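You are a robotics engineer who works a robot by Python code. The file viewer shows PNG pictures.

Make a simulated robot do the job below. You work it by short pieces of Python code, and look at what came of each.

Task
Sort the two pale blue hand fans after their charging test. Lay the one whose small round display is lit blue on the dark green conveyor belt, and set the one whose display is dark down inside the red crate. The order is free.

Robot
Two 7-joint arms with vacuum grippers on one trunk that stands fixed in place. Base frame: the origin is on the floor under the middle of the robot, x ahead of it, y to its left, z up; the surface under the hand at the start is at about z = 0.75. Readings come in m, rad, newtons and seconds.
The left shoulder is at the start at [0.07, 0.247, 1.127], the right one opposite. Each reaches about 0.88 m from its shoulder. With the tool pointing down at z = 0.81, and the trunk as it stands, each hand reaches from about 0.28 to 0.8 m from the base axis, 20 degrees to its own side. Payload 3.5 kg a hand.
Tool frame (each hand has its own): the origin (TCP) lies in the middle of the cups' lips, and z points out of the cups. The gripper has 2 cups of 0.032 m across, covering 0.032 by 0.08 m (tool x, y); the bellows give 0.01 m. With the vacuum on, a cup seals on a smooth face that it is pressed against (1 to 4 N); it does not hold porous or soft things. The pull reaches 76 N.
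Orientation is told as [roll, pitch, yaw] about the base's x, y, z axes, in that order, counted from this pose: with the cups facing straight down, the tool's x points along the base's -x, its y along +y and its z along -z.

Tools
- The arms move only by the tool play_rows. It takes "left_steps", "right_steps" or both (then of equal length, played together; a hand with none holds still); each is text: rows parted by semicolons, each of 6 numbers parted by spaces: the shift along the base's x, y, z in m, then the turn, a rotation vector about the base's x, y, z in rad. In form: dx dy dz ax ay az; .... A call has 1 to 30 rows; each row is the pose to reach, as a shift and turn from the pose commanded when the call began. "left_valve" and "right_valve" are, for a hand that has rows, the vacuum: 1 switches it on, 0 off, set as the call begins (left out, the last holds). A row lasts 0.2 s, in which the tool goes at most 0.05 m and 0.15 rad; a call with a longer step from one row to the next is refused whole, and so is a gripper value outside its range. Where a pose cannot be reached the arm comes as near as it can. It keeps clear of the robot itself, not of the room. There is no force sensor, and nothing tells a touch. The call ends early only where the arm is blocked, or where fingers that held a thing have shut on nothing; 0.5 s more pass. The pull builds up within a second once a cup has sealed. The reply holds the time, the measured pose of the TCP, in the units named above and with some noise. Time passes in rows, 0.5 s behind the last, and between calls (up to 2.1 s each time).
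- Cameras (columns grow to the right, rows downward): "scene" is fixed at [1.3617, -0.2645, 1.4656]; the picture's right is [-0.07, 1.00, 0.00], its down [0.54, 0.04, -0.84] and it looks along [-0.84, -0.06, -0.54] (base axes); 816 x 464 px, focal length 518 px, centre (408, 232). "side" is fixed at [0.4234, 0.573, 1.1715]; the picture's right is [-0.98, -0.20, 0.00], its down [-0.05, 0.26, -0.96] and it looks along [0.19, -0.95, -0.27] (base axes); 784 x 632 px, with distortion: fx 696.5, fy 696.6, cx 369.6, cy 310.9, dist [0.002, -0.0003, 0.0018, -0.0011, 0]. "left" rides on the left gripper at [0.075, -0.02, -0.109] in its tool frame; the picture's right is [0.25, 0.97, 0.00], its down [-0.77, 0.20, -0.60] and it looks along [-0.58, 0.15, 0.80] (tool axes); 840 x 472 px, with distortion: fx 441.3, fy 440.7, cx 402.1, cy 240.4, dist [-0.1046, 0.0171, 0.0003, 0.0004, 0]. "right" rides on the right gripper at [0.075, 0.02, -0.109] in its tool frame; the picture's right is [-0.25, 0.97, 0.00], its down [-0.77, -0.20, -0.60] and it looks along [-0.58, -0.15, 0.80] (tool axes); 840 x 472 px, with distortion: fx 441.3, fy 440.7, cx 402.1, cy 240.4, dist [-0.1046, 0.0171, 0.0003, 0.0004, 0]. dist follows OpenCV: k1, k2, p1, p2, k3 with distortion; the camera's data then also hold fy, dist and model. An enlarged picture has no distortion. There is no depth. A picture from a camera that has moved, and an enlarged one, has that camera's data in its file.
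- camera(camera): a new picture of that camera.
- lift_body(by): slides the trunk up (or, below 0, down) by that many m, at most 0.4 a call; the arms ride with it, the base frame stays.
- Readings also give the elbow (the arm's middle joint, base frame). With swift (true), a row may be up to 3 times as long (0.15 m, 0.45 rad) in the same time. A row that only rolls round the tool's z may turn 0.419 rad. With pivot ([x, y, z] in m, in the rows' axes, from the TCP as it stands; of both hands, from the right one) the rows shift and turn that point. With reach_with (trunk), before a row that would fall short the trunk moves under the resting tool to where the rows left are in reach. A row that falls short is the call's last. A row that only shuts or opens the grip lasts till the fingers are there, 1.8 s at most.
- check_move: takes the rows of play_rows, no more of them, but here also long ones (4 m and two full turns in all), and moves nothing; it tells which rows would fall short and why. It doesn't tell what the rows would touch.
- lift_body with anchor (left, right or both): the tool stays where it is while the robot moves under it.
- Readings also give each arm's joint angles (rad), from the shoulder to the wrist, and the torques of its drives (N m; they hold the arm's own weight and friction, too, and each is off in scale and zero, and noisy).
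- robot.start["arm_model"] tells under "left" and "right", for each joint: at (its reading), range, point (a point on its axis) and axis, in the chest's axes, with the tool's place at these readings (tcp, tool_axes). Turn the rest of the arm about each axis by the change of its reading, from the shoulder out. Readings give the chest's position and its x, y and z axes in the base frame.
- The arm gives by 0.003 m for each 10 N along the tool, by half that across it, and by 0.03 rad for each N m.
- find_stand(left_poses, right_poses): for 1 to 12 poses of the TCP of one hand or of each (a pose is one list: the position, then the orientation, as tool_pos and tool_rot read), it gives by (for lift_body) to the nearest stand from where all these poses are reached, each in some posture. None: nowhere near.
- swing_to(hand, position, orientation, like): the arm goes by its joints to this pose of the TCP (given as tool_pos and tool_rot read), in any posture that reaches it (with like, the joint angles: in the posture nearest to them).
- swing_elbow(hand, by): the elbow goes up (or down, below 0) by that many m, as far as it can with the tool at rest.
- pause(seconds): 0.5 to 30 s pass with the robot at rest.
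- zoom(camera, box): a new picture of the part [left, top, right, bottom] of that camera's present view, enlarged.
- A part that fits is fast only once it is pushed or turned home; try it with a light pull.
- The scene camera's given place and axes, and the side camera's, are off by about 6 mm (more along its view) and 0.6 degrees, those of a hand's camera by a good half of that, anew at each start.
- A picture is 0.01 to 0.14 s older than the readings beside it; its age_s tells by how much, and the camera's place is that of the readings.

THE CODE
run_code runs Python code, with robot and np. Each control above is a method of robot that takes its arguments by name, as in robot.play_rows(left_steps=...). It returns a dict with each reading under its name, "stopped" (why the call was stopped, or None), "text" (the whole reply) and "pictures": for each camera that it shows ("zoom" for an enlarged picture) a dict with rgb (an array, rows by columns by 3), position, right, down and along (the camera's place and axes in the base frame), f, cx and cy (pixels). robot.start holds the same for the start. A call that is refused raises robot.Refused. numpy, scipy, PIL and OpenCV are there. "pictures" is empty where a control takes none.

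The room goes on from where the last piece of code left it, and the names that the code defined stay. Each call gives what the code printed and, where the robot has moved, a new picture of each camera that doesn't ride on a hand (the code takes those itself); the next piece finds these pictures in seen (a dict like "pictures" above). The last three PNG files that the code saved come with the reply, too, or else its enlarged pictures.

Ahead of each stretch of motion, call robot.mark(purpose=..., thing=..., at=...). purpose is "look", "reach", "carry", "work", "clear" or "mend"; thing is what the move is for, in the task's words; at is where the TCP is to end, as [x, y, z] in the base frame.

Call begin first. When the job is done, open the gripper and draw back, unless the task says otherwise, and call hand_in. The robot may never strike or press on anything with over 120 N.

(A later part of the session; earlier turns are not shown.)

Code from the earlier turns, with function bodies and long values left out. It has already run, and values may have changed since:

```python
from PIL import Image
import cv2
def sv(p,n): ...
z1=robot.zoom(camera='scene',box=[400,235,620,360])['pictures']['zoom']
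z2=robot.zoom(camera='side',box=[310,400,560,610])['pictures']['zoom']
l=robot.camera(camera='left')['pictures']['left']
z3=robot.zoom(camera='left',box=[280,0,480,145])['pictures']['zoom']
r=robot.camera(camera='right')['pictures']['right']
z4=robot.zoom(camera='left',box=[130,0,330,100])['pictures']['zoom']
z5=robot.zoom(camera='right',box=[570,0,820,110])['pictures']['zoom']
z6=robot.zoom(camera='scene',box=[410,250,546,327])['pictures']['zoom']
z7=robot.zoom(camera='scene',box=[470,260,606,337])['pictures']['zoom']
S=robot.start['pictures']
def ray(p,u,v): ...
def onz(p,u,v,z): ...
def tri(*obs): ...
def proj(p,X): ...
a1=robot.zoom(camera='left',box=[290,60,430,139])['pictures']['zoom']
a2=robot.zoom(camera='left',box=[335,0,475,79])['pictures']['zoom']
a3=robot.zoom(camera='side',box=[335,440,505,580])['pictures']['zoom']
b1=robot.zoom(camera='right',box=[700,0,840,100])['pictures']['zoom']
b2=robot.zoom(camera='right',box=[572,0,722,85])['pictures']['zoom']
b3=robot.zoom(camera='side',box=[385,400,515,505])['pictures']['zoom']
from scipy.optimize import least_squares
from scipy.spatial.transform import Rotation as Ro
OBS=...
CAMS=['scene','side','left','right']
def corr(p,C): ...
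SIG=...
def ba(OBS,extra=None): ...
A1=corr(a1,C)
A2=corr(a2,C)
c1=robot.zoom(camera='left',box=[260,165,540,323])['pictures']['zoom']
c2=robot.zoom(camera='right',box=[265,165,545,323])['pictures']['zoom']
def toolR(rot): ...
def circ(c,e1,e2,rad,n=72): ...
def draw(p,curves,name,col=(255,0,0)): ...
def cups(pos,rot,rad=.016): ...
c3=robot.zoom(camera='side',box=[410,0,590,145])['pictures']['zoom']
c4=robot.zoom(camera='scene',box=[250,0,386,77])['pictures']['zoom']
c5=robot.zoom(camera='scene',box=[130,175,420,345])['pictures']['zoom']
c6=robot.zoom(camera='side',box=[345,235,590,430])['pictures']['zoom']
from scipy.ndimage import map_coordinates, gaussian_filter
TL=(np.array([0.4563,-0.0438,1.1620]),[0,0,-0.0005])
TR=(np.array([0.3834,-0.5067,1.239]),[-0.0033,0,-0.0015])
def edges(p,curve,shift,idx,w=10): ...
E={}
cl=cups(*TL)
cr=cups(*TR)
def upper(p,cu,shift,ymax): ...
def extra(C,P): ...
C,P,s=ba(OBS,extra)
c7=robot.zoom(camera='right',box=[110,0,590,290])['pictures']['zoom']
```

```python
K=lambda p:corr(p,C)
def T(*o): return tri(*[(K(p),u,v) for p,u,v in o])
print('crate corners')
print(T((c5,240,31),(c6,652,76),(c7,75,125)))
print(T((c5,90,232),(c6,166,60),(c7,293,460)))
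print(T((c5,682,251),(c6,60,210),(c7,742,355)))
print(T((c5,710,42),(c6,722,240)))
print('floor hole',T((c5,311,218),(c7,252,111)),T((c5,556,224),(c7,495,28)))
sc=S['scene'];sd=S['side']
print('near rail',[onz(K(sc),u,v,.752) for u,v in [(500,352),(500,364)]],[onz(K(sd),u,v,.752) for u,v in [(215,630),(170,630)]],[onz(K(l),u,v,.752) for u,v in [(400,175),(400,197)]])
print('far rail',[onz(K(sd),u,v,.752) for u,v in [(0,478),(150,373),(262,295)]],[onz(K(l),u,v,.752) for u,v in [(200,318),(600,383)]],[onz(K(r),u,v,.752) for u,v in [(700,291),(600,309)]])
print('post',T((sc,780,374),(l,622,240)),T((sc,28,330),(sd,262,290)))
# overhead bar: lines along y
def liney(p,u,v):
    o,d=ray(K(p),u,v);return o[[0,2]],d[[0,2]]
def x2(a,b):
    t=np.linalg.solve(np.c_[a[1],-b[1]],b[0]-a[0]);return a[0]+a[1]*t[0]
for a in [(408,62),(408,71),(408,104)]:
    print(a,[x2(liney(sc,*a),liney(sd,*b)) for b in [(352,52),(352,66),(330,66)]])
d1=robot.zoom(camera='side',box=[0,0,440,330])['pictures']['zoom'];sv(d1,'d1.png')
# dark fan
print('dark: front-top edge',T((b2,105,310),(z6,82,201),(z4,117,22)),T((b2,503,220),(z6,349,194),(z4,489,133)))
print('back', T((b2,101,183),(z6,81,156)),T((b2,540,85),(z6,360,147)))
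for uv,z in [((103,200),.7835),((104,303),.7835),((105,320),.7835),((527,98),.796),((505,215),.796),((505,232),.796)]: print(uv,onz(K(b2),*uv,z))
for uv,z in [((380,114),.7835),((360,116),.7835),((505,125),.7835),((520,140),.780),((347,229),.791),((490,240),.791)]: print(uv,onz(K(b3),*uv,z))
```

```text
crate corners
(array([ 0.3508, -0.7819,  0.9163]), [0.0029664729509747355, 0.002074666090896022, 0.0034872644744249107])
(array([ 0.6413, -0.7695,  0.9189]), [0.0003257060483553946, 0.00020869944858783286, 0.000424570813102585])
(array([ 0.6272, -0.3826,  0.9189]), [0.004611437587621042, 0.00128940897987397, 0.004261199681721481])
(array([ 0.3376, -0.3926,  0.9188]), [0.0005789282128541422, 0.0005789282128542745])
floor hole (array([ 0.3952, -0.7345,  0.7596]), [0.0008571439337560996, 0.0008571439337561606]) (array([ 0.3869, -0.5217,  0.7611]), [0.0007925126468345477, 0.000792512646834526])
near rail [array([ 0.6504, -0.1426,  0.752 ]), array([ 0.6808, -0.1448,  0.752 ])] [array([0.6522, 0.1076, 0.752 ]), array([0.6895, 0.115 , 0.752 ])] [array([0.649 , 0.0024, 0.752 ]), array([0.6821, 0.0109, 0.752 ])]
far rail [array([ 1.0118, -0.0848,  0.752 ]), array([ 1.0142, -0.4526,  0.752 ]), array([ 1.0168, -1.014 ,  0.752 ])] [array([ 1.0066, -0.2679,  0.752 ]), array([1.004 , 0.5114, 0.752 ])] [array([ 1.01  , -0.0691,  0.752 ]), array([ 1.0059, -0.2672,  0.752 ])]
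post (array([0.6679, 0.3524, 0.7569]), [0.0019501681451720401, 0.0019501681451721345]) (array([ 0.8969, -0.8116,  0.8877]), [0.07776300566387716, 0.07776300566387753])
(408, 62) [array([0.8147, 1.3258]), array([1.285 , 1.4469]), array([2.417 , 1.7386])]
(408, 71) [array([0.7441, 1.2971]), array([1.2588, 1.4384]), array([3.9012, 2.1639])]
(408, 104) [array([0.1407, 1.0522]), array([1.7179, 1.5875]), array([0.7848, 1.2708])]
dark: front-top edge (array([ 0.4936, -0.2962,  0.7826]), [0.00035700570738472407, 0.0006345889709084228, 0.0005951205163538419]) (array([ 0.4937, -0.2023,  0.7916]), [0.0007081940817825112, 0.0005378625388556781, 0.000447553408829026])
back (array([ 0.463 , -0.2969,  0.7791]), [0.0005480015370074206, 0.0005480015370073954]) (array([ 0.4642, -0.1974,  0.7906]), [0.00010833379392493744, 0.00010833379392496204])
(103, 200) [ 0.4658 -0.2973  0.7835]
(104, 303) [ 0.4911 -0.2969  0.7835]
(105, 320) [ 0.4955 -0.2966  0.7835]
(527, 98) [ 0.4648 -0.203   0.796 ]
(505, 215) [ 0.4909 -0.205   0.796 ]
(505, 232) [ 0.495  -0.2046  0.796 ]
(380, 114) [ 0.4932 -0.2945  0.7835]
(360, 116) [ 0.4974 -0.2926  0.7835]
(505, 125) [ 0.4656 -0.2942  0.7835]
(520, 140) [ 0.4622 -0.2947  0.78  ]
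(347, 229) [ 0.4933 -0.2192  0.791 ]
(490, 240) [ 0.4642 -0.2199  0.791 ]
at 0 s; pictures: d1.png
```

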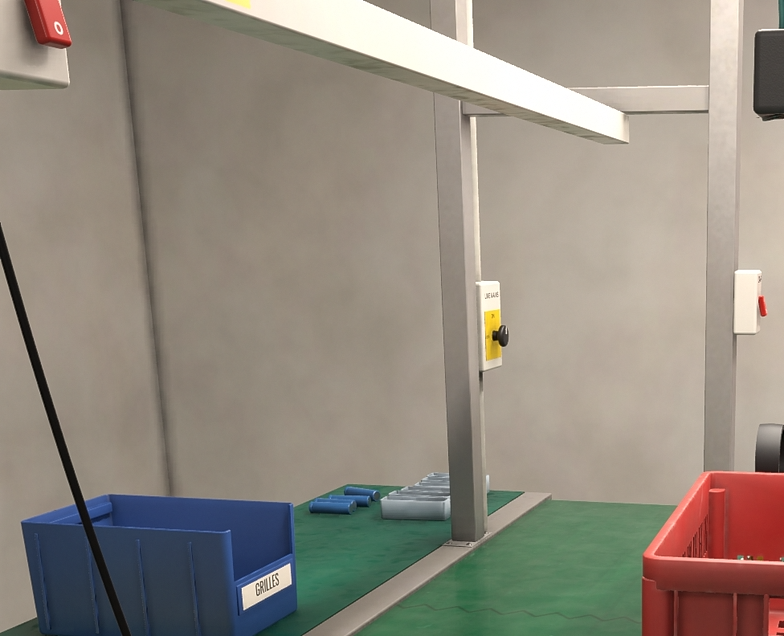

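```python
cmd={'p':TR[0].copy(),'R':Ro.identity()}
def fmt(ps,Rs,base=None):
    b=base or cmd
    return '; '.join(' '.join('%.5f'%v for v in np.r_[p-b['p'],(R*b['R'].inv()).as_rotvec()]) for p,R in zip(ps,Rs))
def bez(pts,n=400):
    from math import comb
    pts=np.array(pts,float);m=len(pts)-1;t=np.linspace(0,1,n)[:,None]
    return sum(comb(m,i)*t**i*(1-t)**(m-i)*pts[i] for i in range(m+1))
def plan(curve,R1,step=.042,rstep=.12,rwin=(0,1),nmin=3,ramp=.25):
    d=np.r_[0,np.cumsum(np.linalg.norm(np.diff(curve,axis=0),axis=1))];R0=cmd['R'];rv=(R1*R0.inv()).as_rotvec()
    for n in range(nmin,31):
        t=(np.arange(n)+.5)/n;v=np.minimum(1,np.minimum(t,1-t)/ramp+.1);s=np.cumsum(v)/v.sum()
        ps=np.stack([np.interp(s*d[-1],d,curve[:,k]) for k in range(3)],1)
        a=np.clip((s-rwin[0])/(rwin[1]-rwin[0]),0,1);a=.5*a+.5*a*a*(3-2*a)
        if np.diff(np.r_[0,s]).max()*d[-1]<=step and np.diff(np.r_[0,a]).max()*np.linalg.norm(rv)<=rstep: break
    else: raise Exception('too long')
    return ps,[Ro.from_rotvec(rv*x)*R0 for x in a]
def go(ps,Rs,valve=None,**k):
    global last
    if valve is not None:k['right_valve']=valve
    last=robot.play_rows(right_steps=fmt(ps,Rs),**k)
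    cmd['p']=np.array(ps[-1]);cmd['R']=Rs[-1]
    print('cmd',cmd['p'],cmd['R'].as_euler('xyz'),'stopped',last['stopped'])
    print('\n'.join(x for x in last['text'].split('\n') if not x.startswith('left_')))
    return last
Rd=Ro.from_euler('xyz',[.105,0,0]);nd=Rd.apply([0,0,1]);Gd=np.array([.4795,-.248,.788])
ax=P['disp']-P['star'];ax=P['disc']-P['star'];ang=np.arctan2(ax[1],ax[0]);print(ang)
Rl=Ro.from_euler('xyz',[0,-.11,ang]);nl=Rl.apply([0,0,1]);print(nl)
Gl=P['disc']-Rl.apply([0,.024,0])
Rb=Ro.from_euler('xyz',[0,-.11,-np.pi/2])
ps=[Gd+.06*nd,Gd,np.array([.48,-.27,1.02]),np.array([.49,-.58,1.02]),np.array([.49,-.59,.798]),np.array([.49,-.55,1.0]),np.array([.5,-.3,.98]),Gl+.05*nl,Gl,Gl+.05*nl,np.array([.74,-.25,.87]),np.array([.74,-.25,.81]),np.array([.75,-.25,.81]),np.array([.76,-.25,.81])]
Rs=[Rd]*6+[Rl]*4+[Rb]*4
print(robot.check_move(right_steps=fmt(ps,Rs))['text'])
```

```text
-0.6533793250145798
[-0.0872  0.0667  0.994 ]
right hand would fall short: row 8, 10, 14 (row 8: the arm would meet the robot's body; short by 0.036 m and 0.0 rad; the last pose is in reach with the trunk moved by -0.05 m; with reach_with the robot looks for a place from which the rows are in reach)
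at 0 s; pictures: scene, side
```

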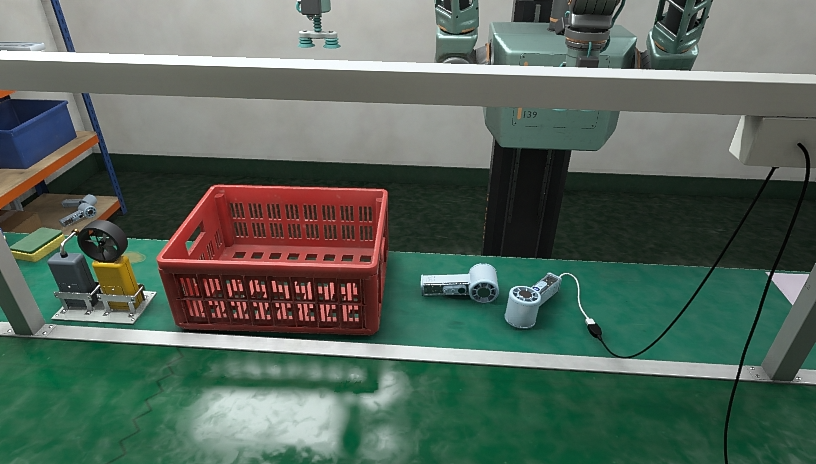

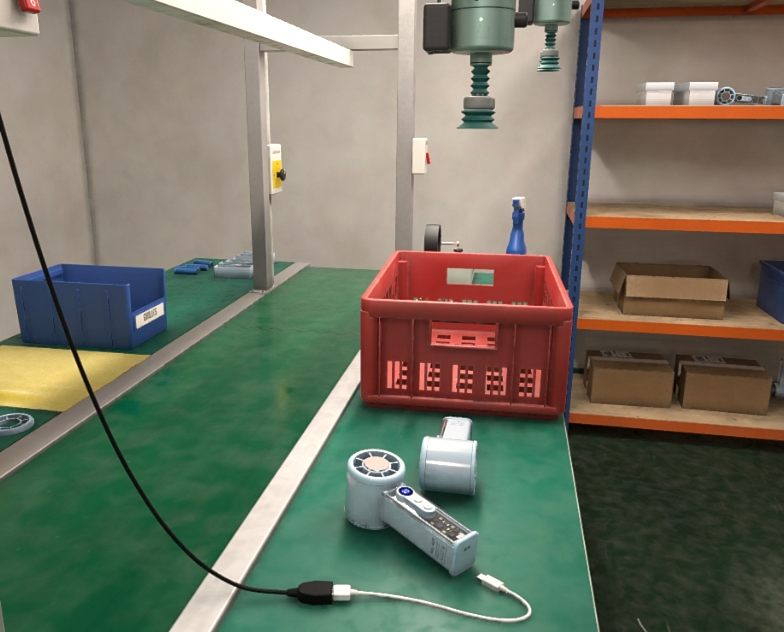

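```python
pre=Gd+.04*nd
ps,Rs=plan(bez([cmd['p'],[.43,-.36,1.15],pre+.14*nd,pre]),Rd)
print(ps);ck=robot.check_move(right_steps=fmt(ps,Rs));print(ck['text'])
assert 'short' not in ck['text']
robot.mark(purpose='reach',thing='hand fan whose display is dark',at=Gd.tolist())
go(ps,Rs)
def pic(cam,box=None,name=None):
    p=robot.zoom(camera=cam,box=box)['pictures']['zoom'] if box else robot.camera(camera=cam)['pictures'][cam]
    p['cam']=cam
    if name: sv(p,name)
    return p
e1=pic('right');e2=pic('right',[230,70,590,272])
draw(K(e2),cups(Gd,[.105,0,0])+cups(last['right_tool_pos'],last['right_tool_rot']),'e2.png');sv(e1,'e1.png')
e3=pic('side',[385,360,535,500]);draw(K(e3),cups(Gd,[.105,0,0])+cups(last['right_tool_pos'],last['right_tool_rot']),'e3.png')
```

```text
[[ 0.3857 -0.4994  1.2344]
 [ 0.3907 -0.4842  1.2243]
 [ 0.3983 -0.4619  1.2077]
 [ 0.4083 -0.4335  1.1832]
 [ 0.4184 -0.4063  1.1559]
 [ 0.4281 -0.3811  1.1267]
 [ 0.4374 -0.3579  1.0957]
 [ 0.4462 -0.3366  1.0633]
 [ 0.4543 -0.3172  1.0294]
 [ 0.4616 -0.2999  0.9944]
 [ 0.468  -0.2847  0.9581]
 [ 0.4733 -0.2718  0.9209]
 [ 0.4771 -0.2617  0.8836]
 [ 0.4789 -0.256   0.8554]
 [ 0.4794 -0.2532  0.8367]
 [ 0.4795 -0.2522  0.8278]]
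every row is in reach
cmd [ 0.4795 -0.2522  0.8278] [0.105 0.    0.   ] stopped None
time_s: 3.6
right_tool_pos: [0.4802, -0.2517, 0.8268]
right_tool_rot: [0.105, 0.004, -0.003]
right_joint angles: [2.22, -0.155, -0.288, 1.988, -0.44, -0.248, 0.058]
right_joint torques: [19.24, 0.74, -2.08, -2.47, -0.25, 0.18, 0.1]
right_elbow: [0.3704, -0.2004, 1.3187]
right joints allow a turn about the tool's z of: [3.142, -1.92]
trunk travel left (down, up): [-0.623, 0.217]
chest position: [-0.0003, -0.0011, 1.127]
chest axes: [[1.0, 0.0, -0.0003], [0.0, 1.0, 0.0003], [0.0003, -0.0003, 1.0]]
at 4 s; pictures: scene, side, e2.png, e1.png, e3.png
```

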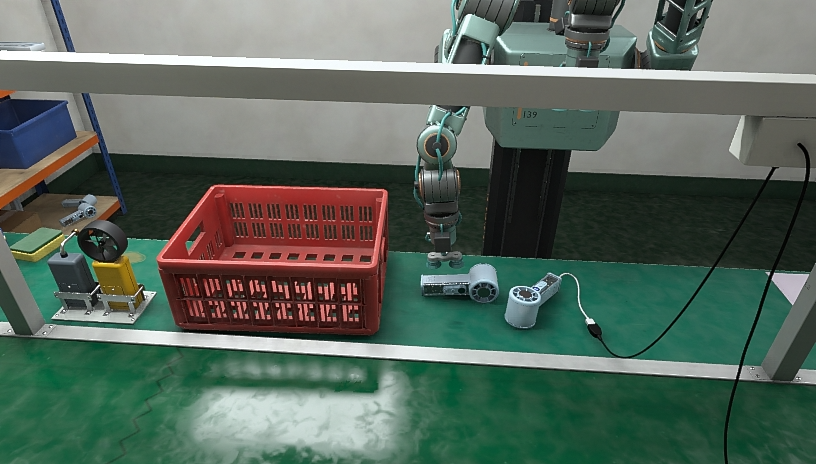

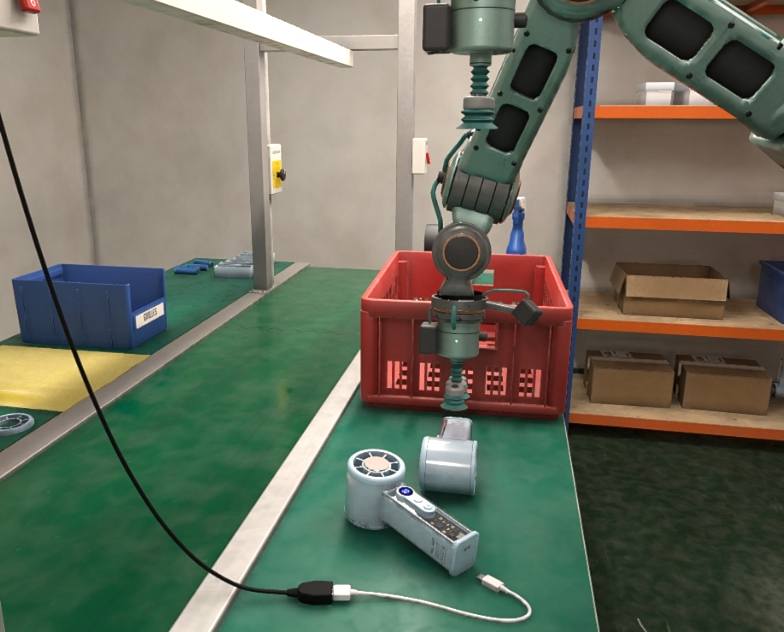

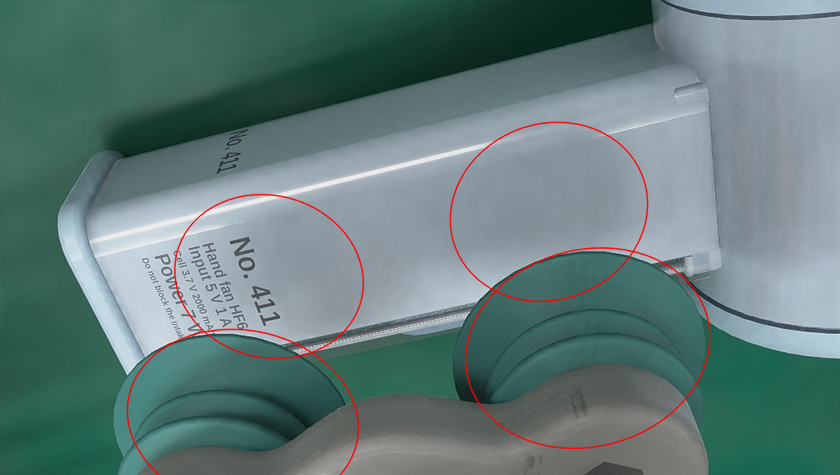

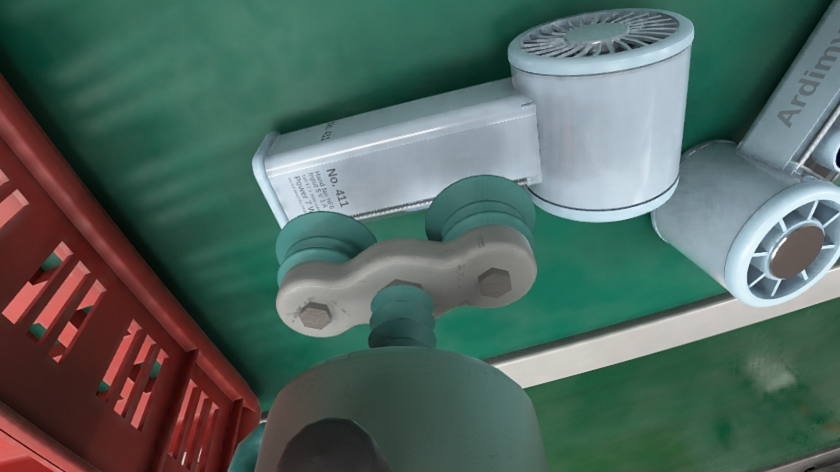

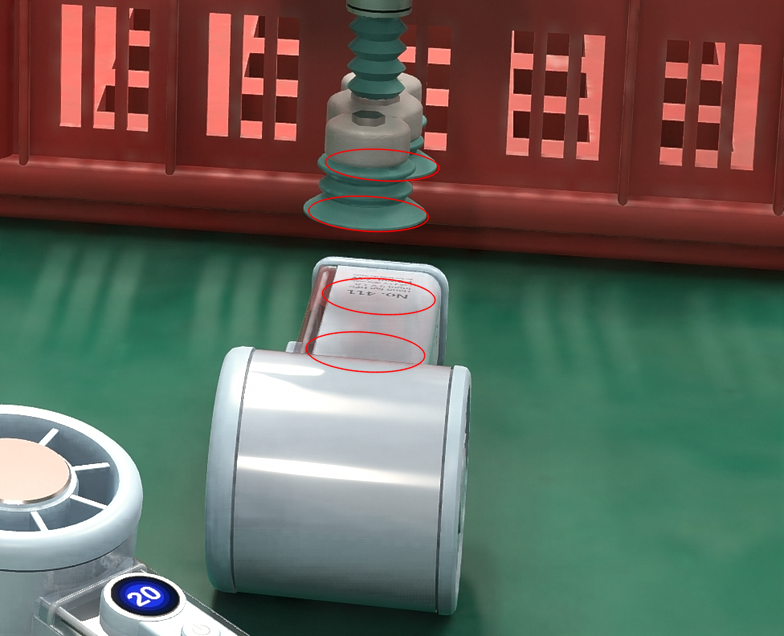

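```python
Gd2=Gd+[-.0008,0,0]-.0035*nd
ps,Rs=plan(bez([cmd['p'],Gd2]),Rd,step=.014)
ps=np.r_[ps,[ps[-1]]*2];Rs=Rs+[Rs[-1]]*2
robot.mark(purpose='reach',thing='hand fan whose display is dark',at=Gd2.tolist())
go(ps,Rs,valve=1)
pic('right',name='e1.png');pic('scene',[390,215,550,315],'e2.png');pic('side',[385,360,535,500],'e3.png');
```

```text
cmd [ 0.4787 -0.2476  0.7845] [0.105 0.    0.   ] stopped None
time_s: 5.0
right_tool_pos: [0.4802, -0.2453, 0.7895]
right_tool_rot: [0.107, 0.0, -0.002]
right_joint angles: [2.121, -0.15, -0.267, 1.951, -0.419, -0.178, 0.065]
right_joint torques: [-14.2, -1.85, 7.69, 5.52, -0.2, 0.23, 0.15]
right_elbow: [0.3889, -0.199, 1.2857]
right joints allow a turn about the tool's z of: [3.142, -1.396]
trunk travel left (down, up): [-0.623, 0.217]
chest position: [-0.001, -0.0005, 1.1271]
chest axes: [[1.0, 0.0, 0.0004], [0.0, 1.0, -0.0003], [-0.0004, 0.0003, 1.0]]
at 5 s; pictures: scene, side, e1.png, e2.png, e3.png
```

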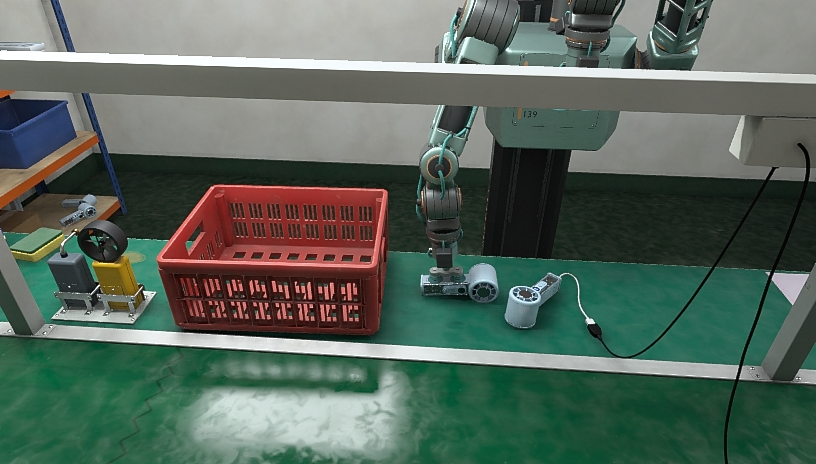

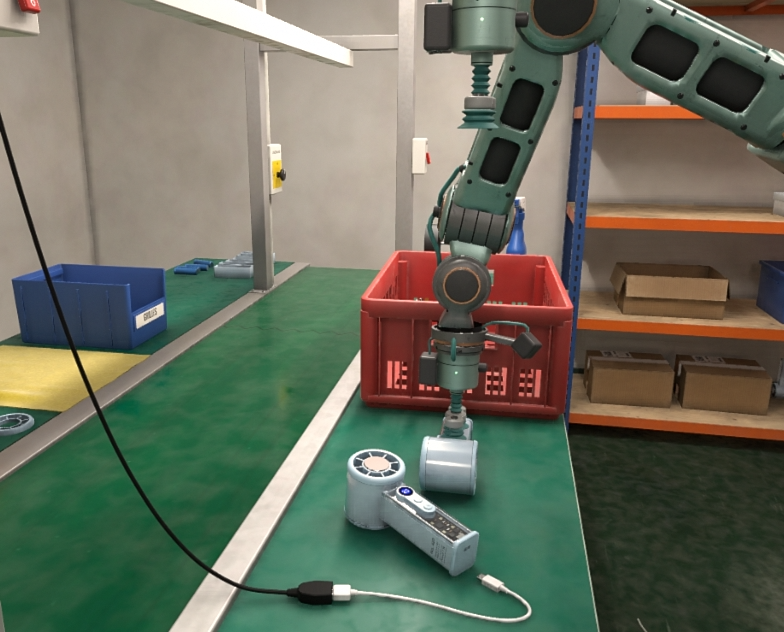

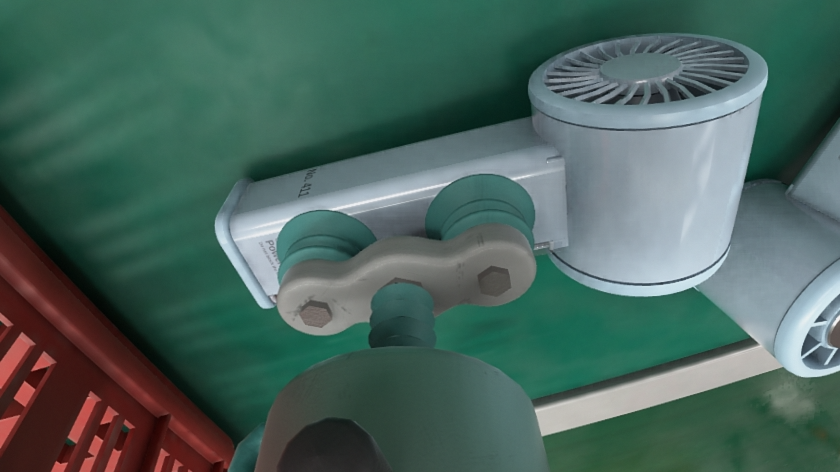

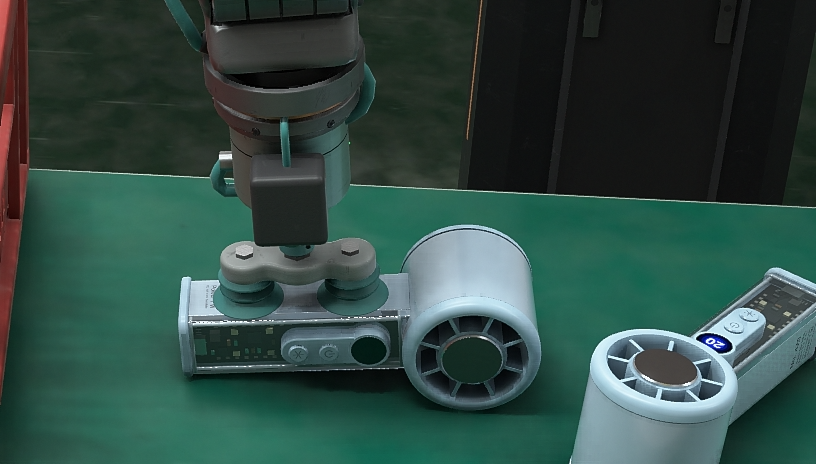

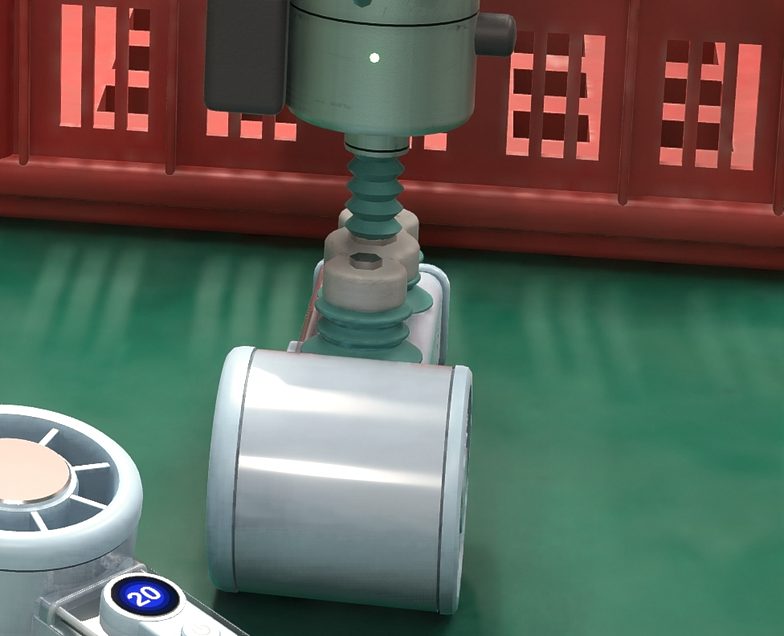

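```python
up=np.array([.4795,-.249,.85])
ps,Rs=plan(bez([cmd['p'],up]),Rd,step=.022)
robot.mark(purpose='carry',thing='hand fan whose display is dark',at=[.49,-.59,.80])
go(ps,Rs)
g1=pic('right',name='e1.png');g2=pic('scene',[390,195,550,315],'e2.png');g3=pic('side',[385,330,555,500],'e3.png');
```

```text
cmd [ 0.4795 -0.249   0.85  ] [0.105 0.    0.   ] stopped None
time_s: 6.2
right_tool_pos: [0.4814, -0.2474, 0.8508]
right_tool_rot: [0.103, 0.002, -0.001]
right_joint angles: [2.286, -0.166, -0.276, 2.011, -0.435, -0.29, 0.07]
right_joint torques: [-11.56, -0.74, 6.8, 5.86, -0.44, 0.14, 0.16]
right_elbow: [0.3576, -0.1955, 1.3356]
right joints allow a turn about the tool's z of: [3.142, -1.745]
trunk travel left (down, up): [-0.623, 0.217]
chest position: [-0.0005, -0.0009, 1.127]
chest axes: [[1.0, 0.0, -0.0001], [0.0, 1.0, 0.0001], [0.0001, -0.0001, 1.0]]
at 6 s; pictures: scene, side, e1.png, e2.png, e3.png
```

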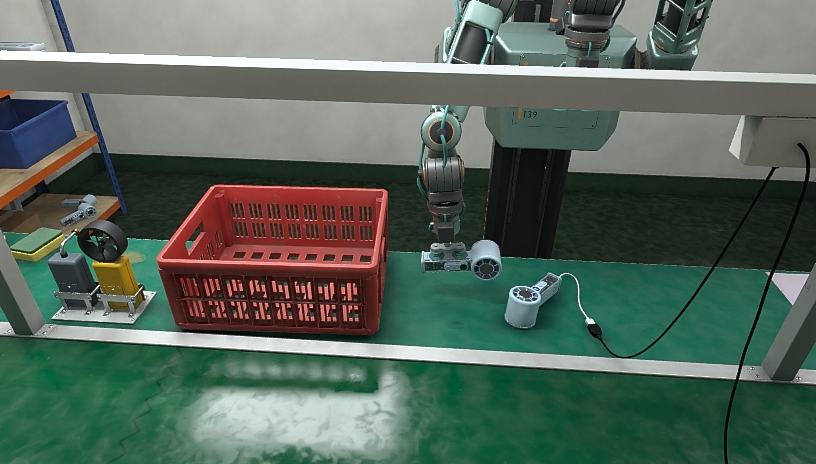

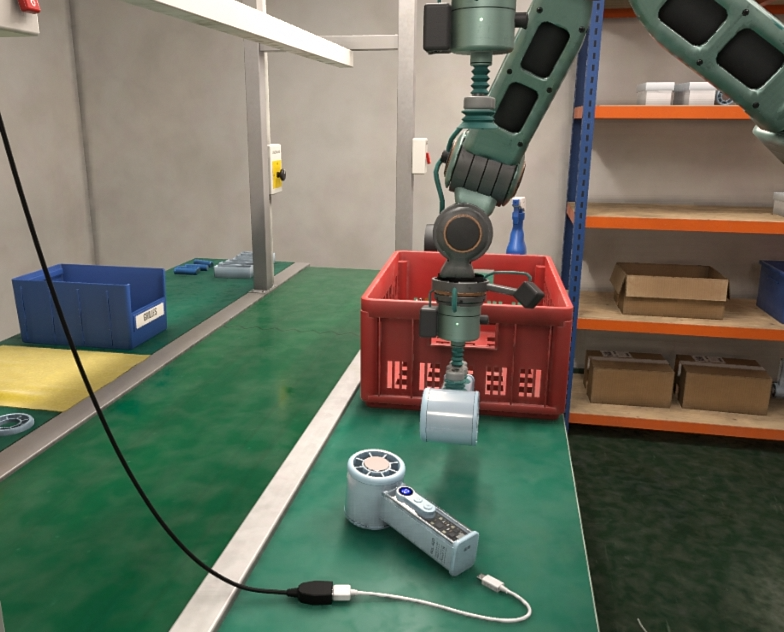

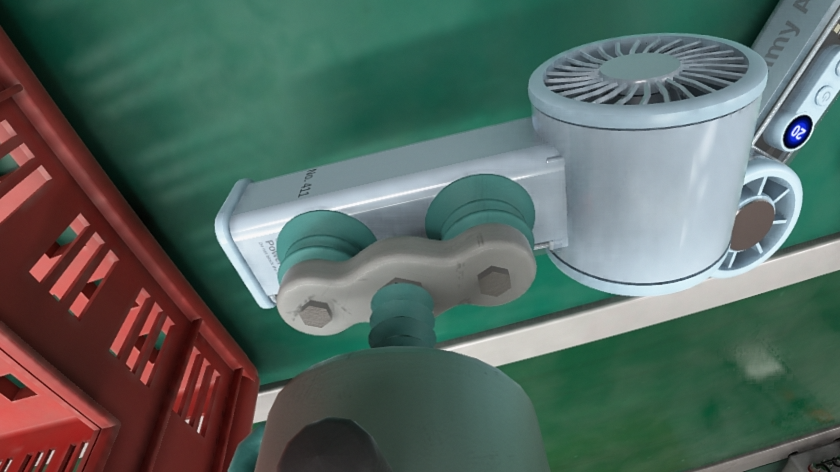

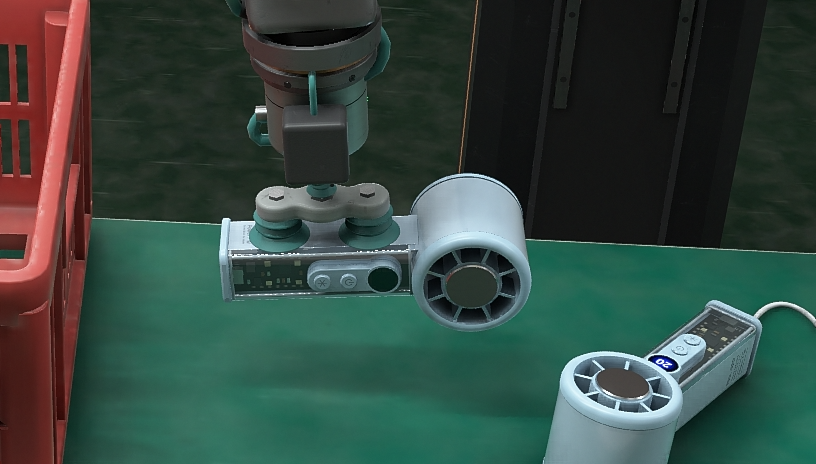

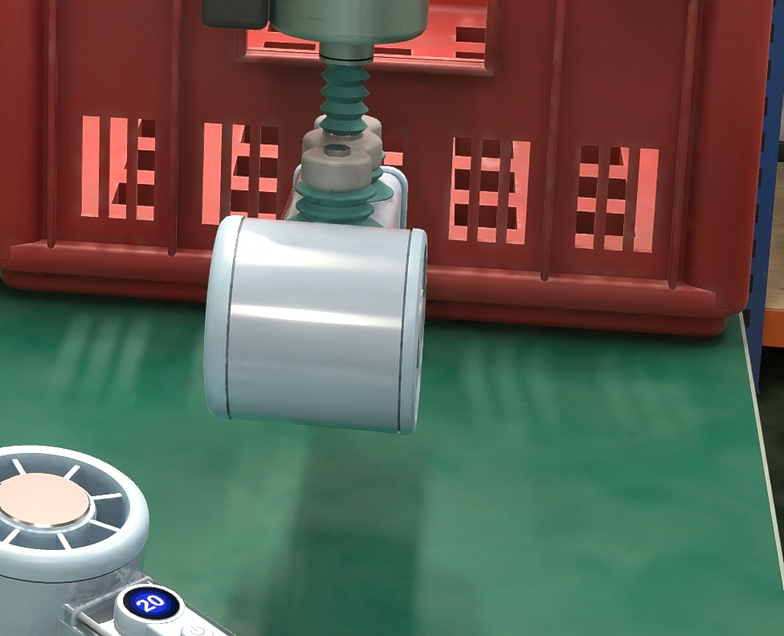

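```python
end=np.array([.485,-.59,.825])
cur=bez([cmd['p'],[.48,-.245,1.02],[.48,-.25,1.07],[.485,-.59,1.07],[.485,-.60,1.04],end])
ps,Rs=plan(cur,Rd,step=.04,ramp=.2)
print(ps);ck=robot.check_move(right_steps=fmt(ps,Rs));print(ck['text'])
m=(cur[:,1]-.056<-.37)&(cur[:,1]+.108>-.405);print('clear over rim',cur[m,2].min()-.04-.92)
assert 'short' not in ck['text'] and cur[m,2].min()-.96>.025
robot.mark(purpose='carry',thing='hand fan whose display is dark',at=[.485,-.59,.799])
go(ps,Rs)
h1=pic('right',name='e1.png');h2=pic('scene',[130,175,420,345],'e2.png');h3=pic('side',[345,235,590,430],'e3.png');
```

```text
[[ 0.4795 -0.2488  0.8592]
 [ 0.4796 -0.2485  0.8789]
 [ 0.4797 -0.2493  0.909 ]
 [ 0.4799 -0.2554  0.9482]
 [ 0.4802 -0.2719  0.9841]
 [ 0.4807 -0.3004  1.0114]
 [ 0.4812 -0.3361  1.0288]
 [ 0.4818 -0.3745  1.0387]
 [ 0.4824 -0.414   1.0428]
 [ 0.483  -0.4537  1.0417]
 [ 0.4835 -0.4928  1.035 ]
 [ 0.4841 -0.5299  1.0208]
 [ 0.4845 -0.561   0.9965]
 [ 0.4848 -0.5809  0.9623]
 [ 0.4849 -0.5895  0.9236]
 [ 0.485  -0.5917  0.884 ]
 [ 0.485  -0.5912  0.8538]
 [ 0.485  -0.5904  0.8342]
 [ 0.485  -0.59    0.825 ]]
every row is in reach
clear over rim 0.05986143272617406
cmd [ 0.485 -0.59   0.825] [0.105 0.    0.   ] stopped None
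time_s: 10.4
right_tool_pos: [0.4837, -0.5879, 0.8245]
right_tool_rot: [0.103, 0.002, -0.001]
right_joint angles: [2.089, 0.501, -0.616, 1.412, -0.49, -0.644, -0.433]
right_joint torques: [-11.63, 3.12, 5.76, 11.42, -0.43, 0.09, 0.13]
right_elbow: [0.3467, -0.433, 1.2567]
right joints allow a turn about the tool's z of: [4.363, -3.142]
trunk travel left (down, up): [-0.623, 0.217]
chest position: [-0.0005, -0.0008, 1.1269]
chest axes: [[1.0, 0.0, -0.0001], [0.0, 1.0, 0.0], [0.0001, 0.0, 1.0]]
at 10 s; pictures: scene, side, e1.png, e2.png, e3.png
```

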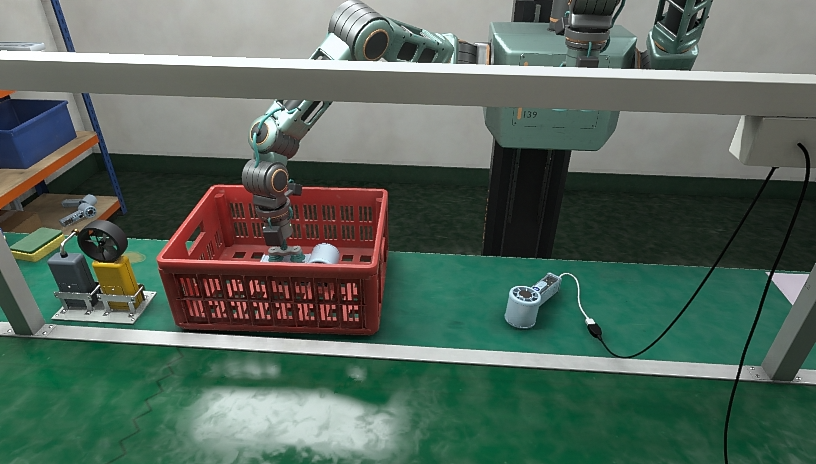

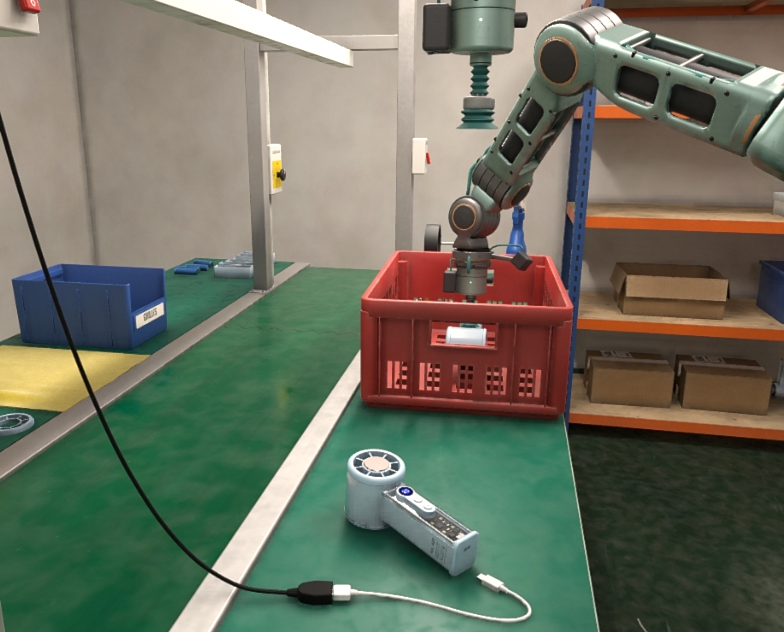

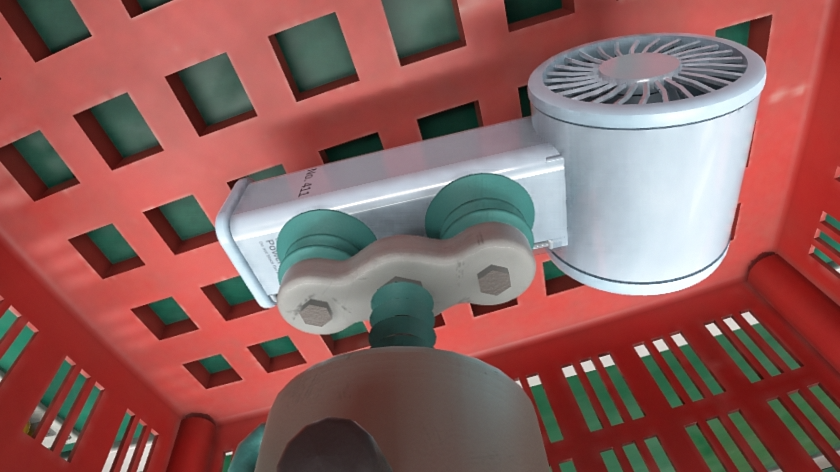

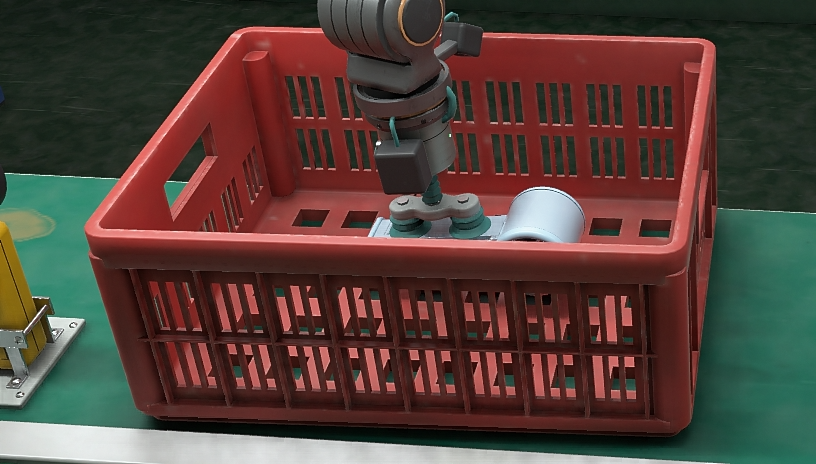

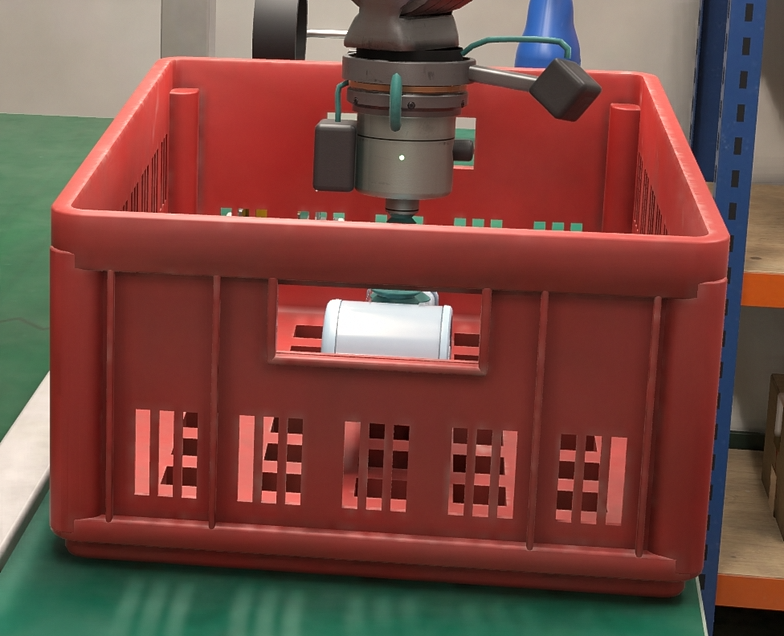

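```python
for a,b in [((165,77),(352,126)),((226,51),(380,117)),((257,116),(389,148)),((199,136),(361,156)),((268,36),(399,112)),((359,80),(435,134))]:
    print(T((h1,*a),(c7,*b)))
for z in (.756,.758,.76,.762):
    print(z,np.linalg.norm(onz(K(h1),73,115,z)-onz(K(h1),268,36,z))/2,np.linalg.norm(onz(K(h1),29,201,z)-onz(K(h1),510,30,z))/5,np.linalg.norm(onz(K(c7),280,166,z)-onz(K(c7),616,60,z))/7)
print('table',T((h1,213,121),(c7,363,152)))
```

```text
(array([ 0.4258, -0.6544,  0.7718]), [0.0011064757485939442, 0.0011064757485938826])
(array([ 0.425 , -0.6301,  0.7702]), [0.00101927640533759, 0.001019276405337568])
(array([ 0.4512, -0.6318,  0.7663]), [0.0006216350318254552, 0.0006216350318252286])
(array([ 0.4528, -0.659 ,  0.7616]), [0.0007194102424048576, 0.0007194102424048602])
(array([ 0.4262, -0.6156,  0.7624]), [0.001112030498380149, 0.0011120304983799382])
(array([ 0.4483, -0.5894,  0.7724]), [0.0003023948890566743, 0.0003023948890568189])
0.756 0.044228718188422216 0.044843143268619254 0.04289383061002595
0.758 0.04373315331345028 0.04434069400946174 0.042748474649072624
0.76 0.04323758843847847 0.04383824475030425 0.04260311868811932
0.762 0.04274202356350659 0.04333579549114673 0.04245776272716598
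table (array([ 0.4601, -0.6685,  0.7192]), [0.0002954295849612985, 0.0002954295849616558])
at 10 s; pictures: none, as the robot has not moved
```

```python
print(T((c6,394,336),(c7,305,216),(h1,107,250)))
print(T((c6,315,331),(c7,328,262),(h1,165,318)))
print(T((c6,394,336),(c7,305,216)),T((c6,394,336),(h1,107,250)))
print(T((c5,311,218),(c7,252,111)),T((c5,359,219),(c7,298,95),(h1,45,10)))
k1=pic('right',[120,10,380,156],'k1.png')
```

```text
(array([ 0.4914, -0.7301,  0.7611]), [0.0018954534473180052, 0.0014179453080252187, 0.000494784593845581])
(array([ 0.5393, -0.7283,  0.7618]), [0.001777127486363817, 0.0016455830708758832, 0.00015874631429080337])
(array([ 0.4916, -0.7299,  0.7613]), [0.0016533246361213575, 0.0016533246361213093]) (array([ 0.4922, -0.7309,  0.7609]), [0.0011582677378435663, 0.001158267737843501])
(array([ 0.3952, -0.7345,  0.7596]), [0.0008571439337560996, 0.0008571439337561606]) (array([ 0.3931, -0.6918,  0.7591]), [0.0020274774776728966, 0.000721681110139156, 0.0014319040641364684])
at 10 s; pictures: k1.png
```

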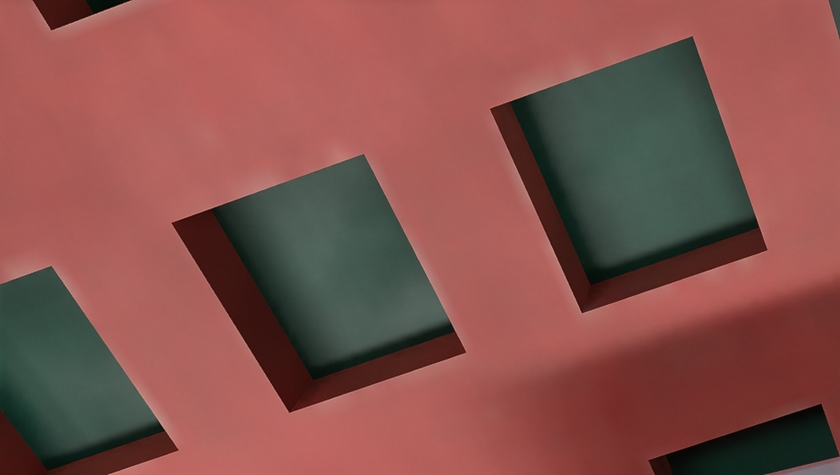

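```python
end=np.array([.485,-.59,.798])
ps,Rs=plan(bez([cmd['p'],end]),Rd,step=.011)
robot.mark(purpose='carry',thing='hand fan whose display is dark',at=end.tolist())
go(ps,Rs)
h4=pic('right',name='e1.png');h5=pic('side',[400,290,530,410],'e3.png');print(h4['position']-h1['position'])
```

```text
cmd [ 0.485 -0.59   0.798] [0.105 0.    0.   ] stopped None
time_s: 11.4
right_tool_pos: [0.4856, -0.5894, 0.8008]
right_tool_rot: [0.105, 0.001, -0.001]
right_joint angles: [2.025, 0.527, -0.576, 1.367, -0.489, -0.628, -0.428]
right_joint torques: [-14.46, 3.05, 5.97, 12.69, -0.04, 0.32, 0.12]
right_elbow: [0.3516, -0.4412, 1.2359]
right joints allow a turn about the tool's z of: [4.363, -3.142]
trunk travel left (down, up): [-0.623, 0.217]
chest position: [-0.0004, 0.0011, 1.1275]
chest axes: [[1.0, 0.0, 0.0006], [0.0, 1.0, -0.0008], [-0.0006, 0.0008, 1.0]]
[ 0.0017 -0.0031 -0.024 ]
at 11 s; pictures: scene, side, e1.png, e3.png
```

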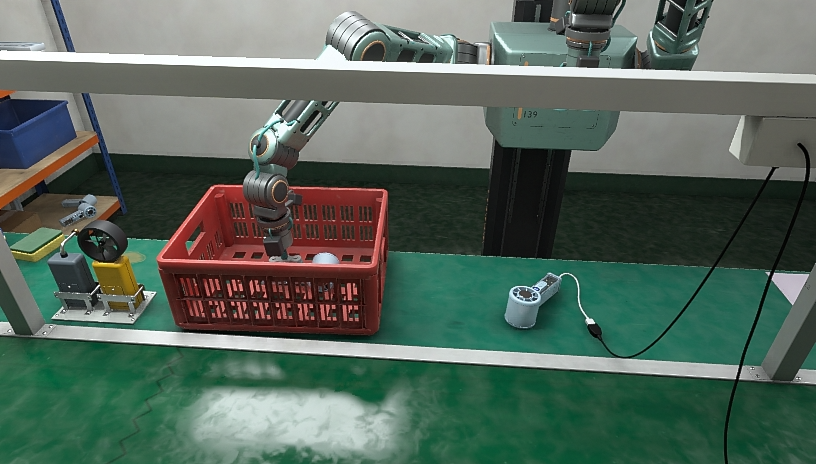

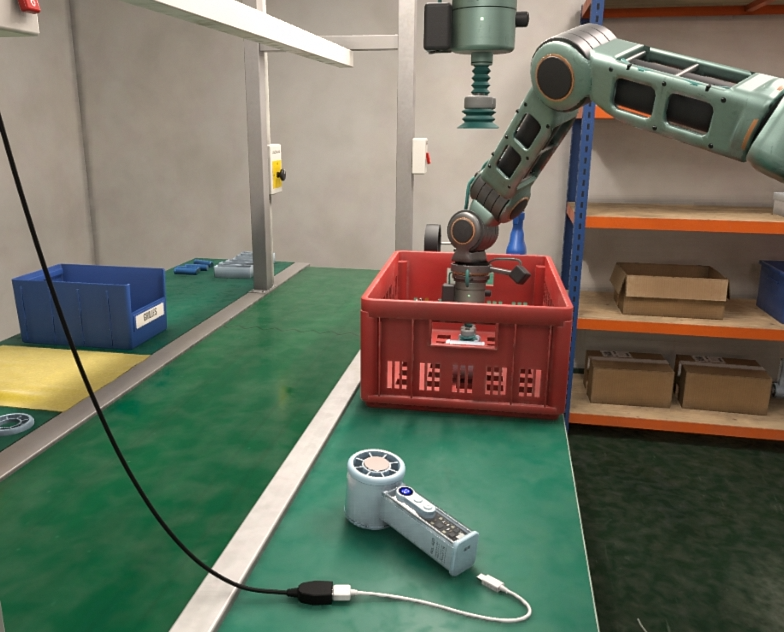

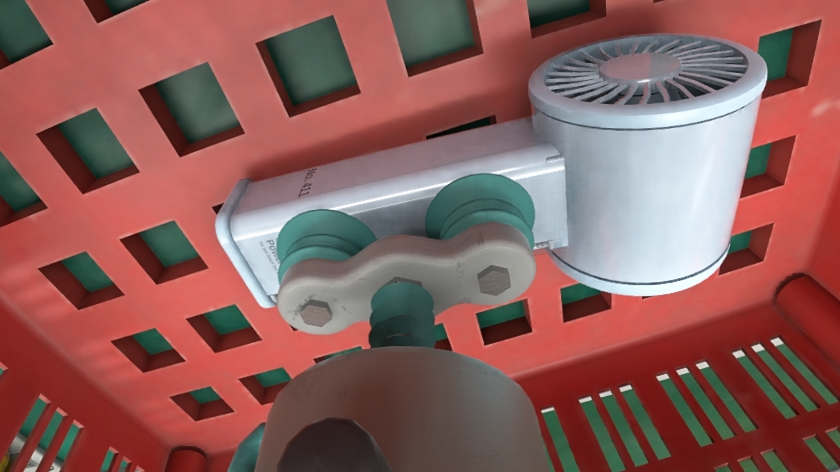

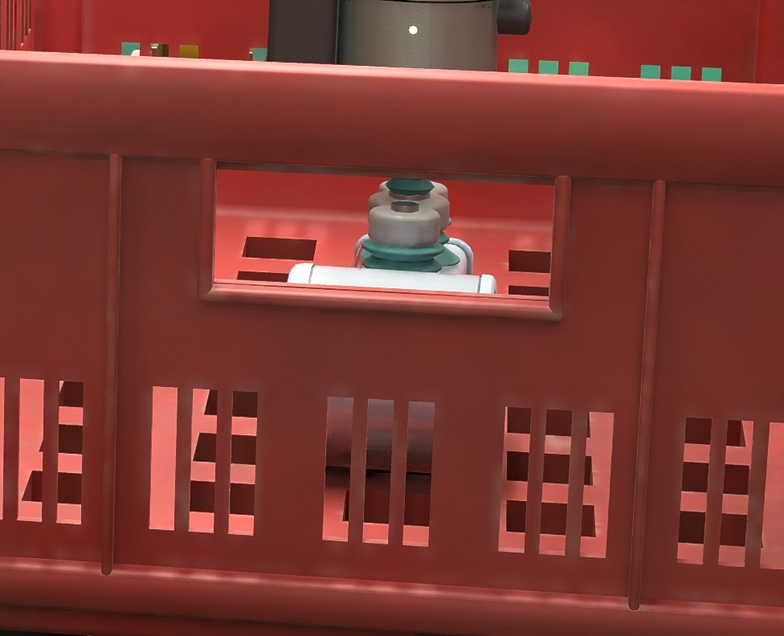

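```python
end=np.array([.487,-.56,.965])
ps,Rs=plan(bez([cmd['p'],cmd['p']+.11*nd,end]),Rd,step=.042,ramp=.3)
ps=np.r_[[cmd['p']]*2,[cmd['p']+.002*nd],ps];Rs=[Rd]*3+Rs
robot.mark(purpose='clear',thing='hand fan whose display is dark',at=end.tolist())
go(ps,Rs,valve=0)
h6=pic('right',name='e1.png')
```

```text
cmd [ 0.487 -0.56   0.965] [0.105 0.    0.   ] stopped None
time_s: 14.3
right_tool_pos: [0.4866, -0.5584, 0.9654]
right_tool_rot: [0.103, 0.001, -0.001]
right_joint angles: [2.391, 0.346, -0.744, 1.539, -0.546, -0.829, -0.367]
right_joint torques: [17.07, -9.38, -1.39, -5.69, -0.19, 0.13, 0.09]
right_elbow: [0.3118, -0.3898, 1.3516]
right joints allow a turn about the tool's z of: [4.363, -2.967]
trunk travel left (down, up): [-0.623, 0.217]
chest position: [-0.0009, -0.0004, 1.1289]
chest axes: [[1.0, 0.0, -0.0002], [0.0, 1.0, 0.0003], [0.0002, -0.0003, 1.0]]
at 14 s; pictures: scene, side, e1.png
```

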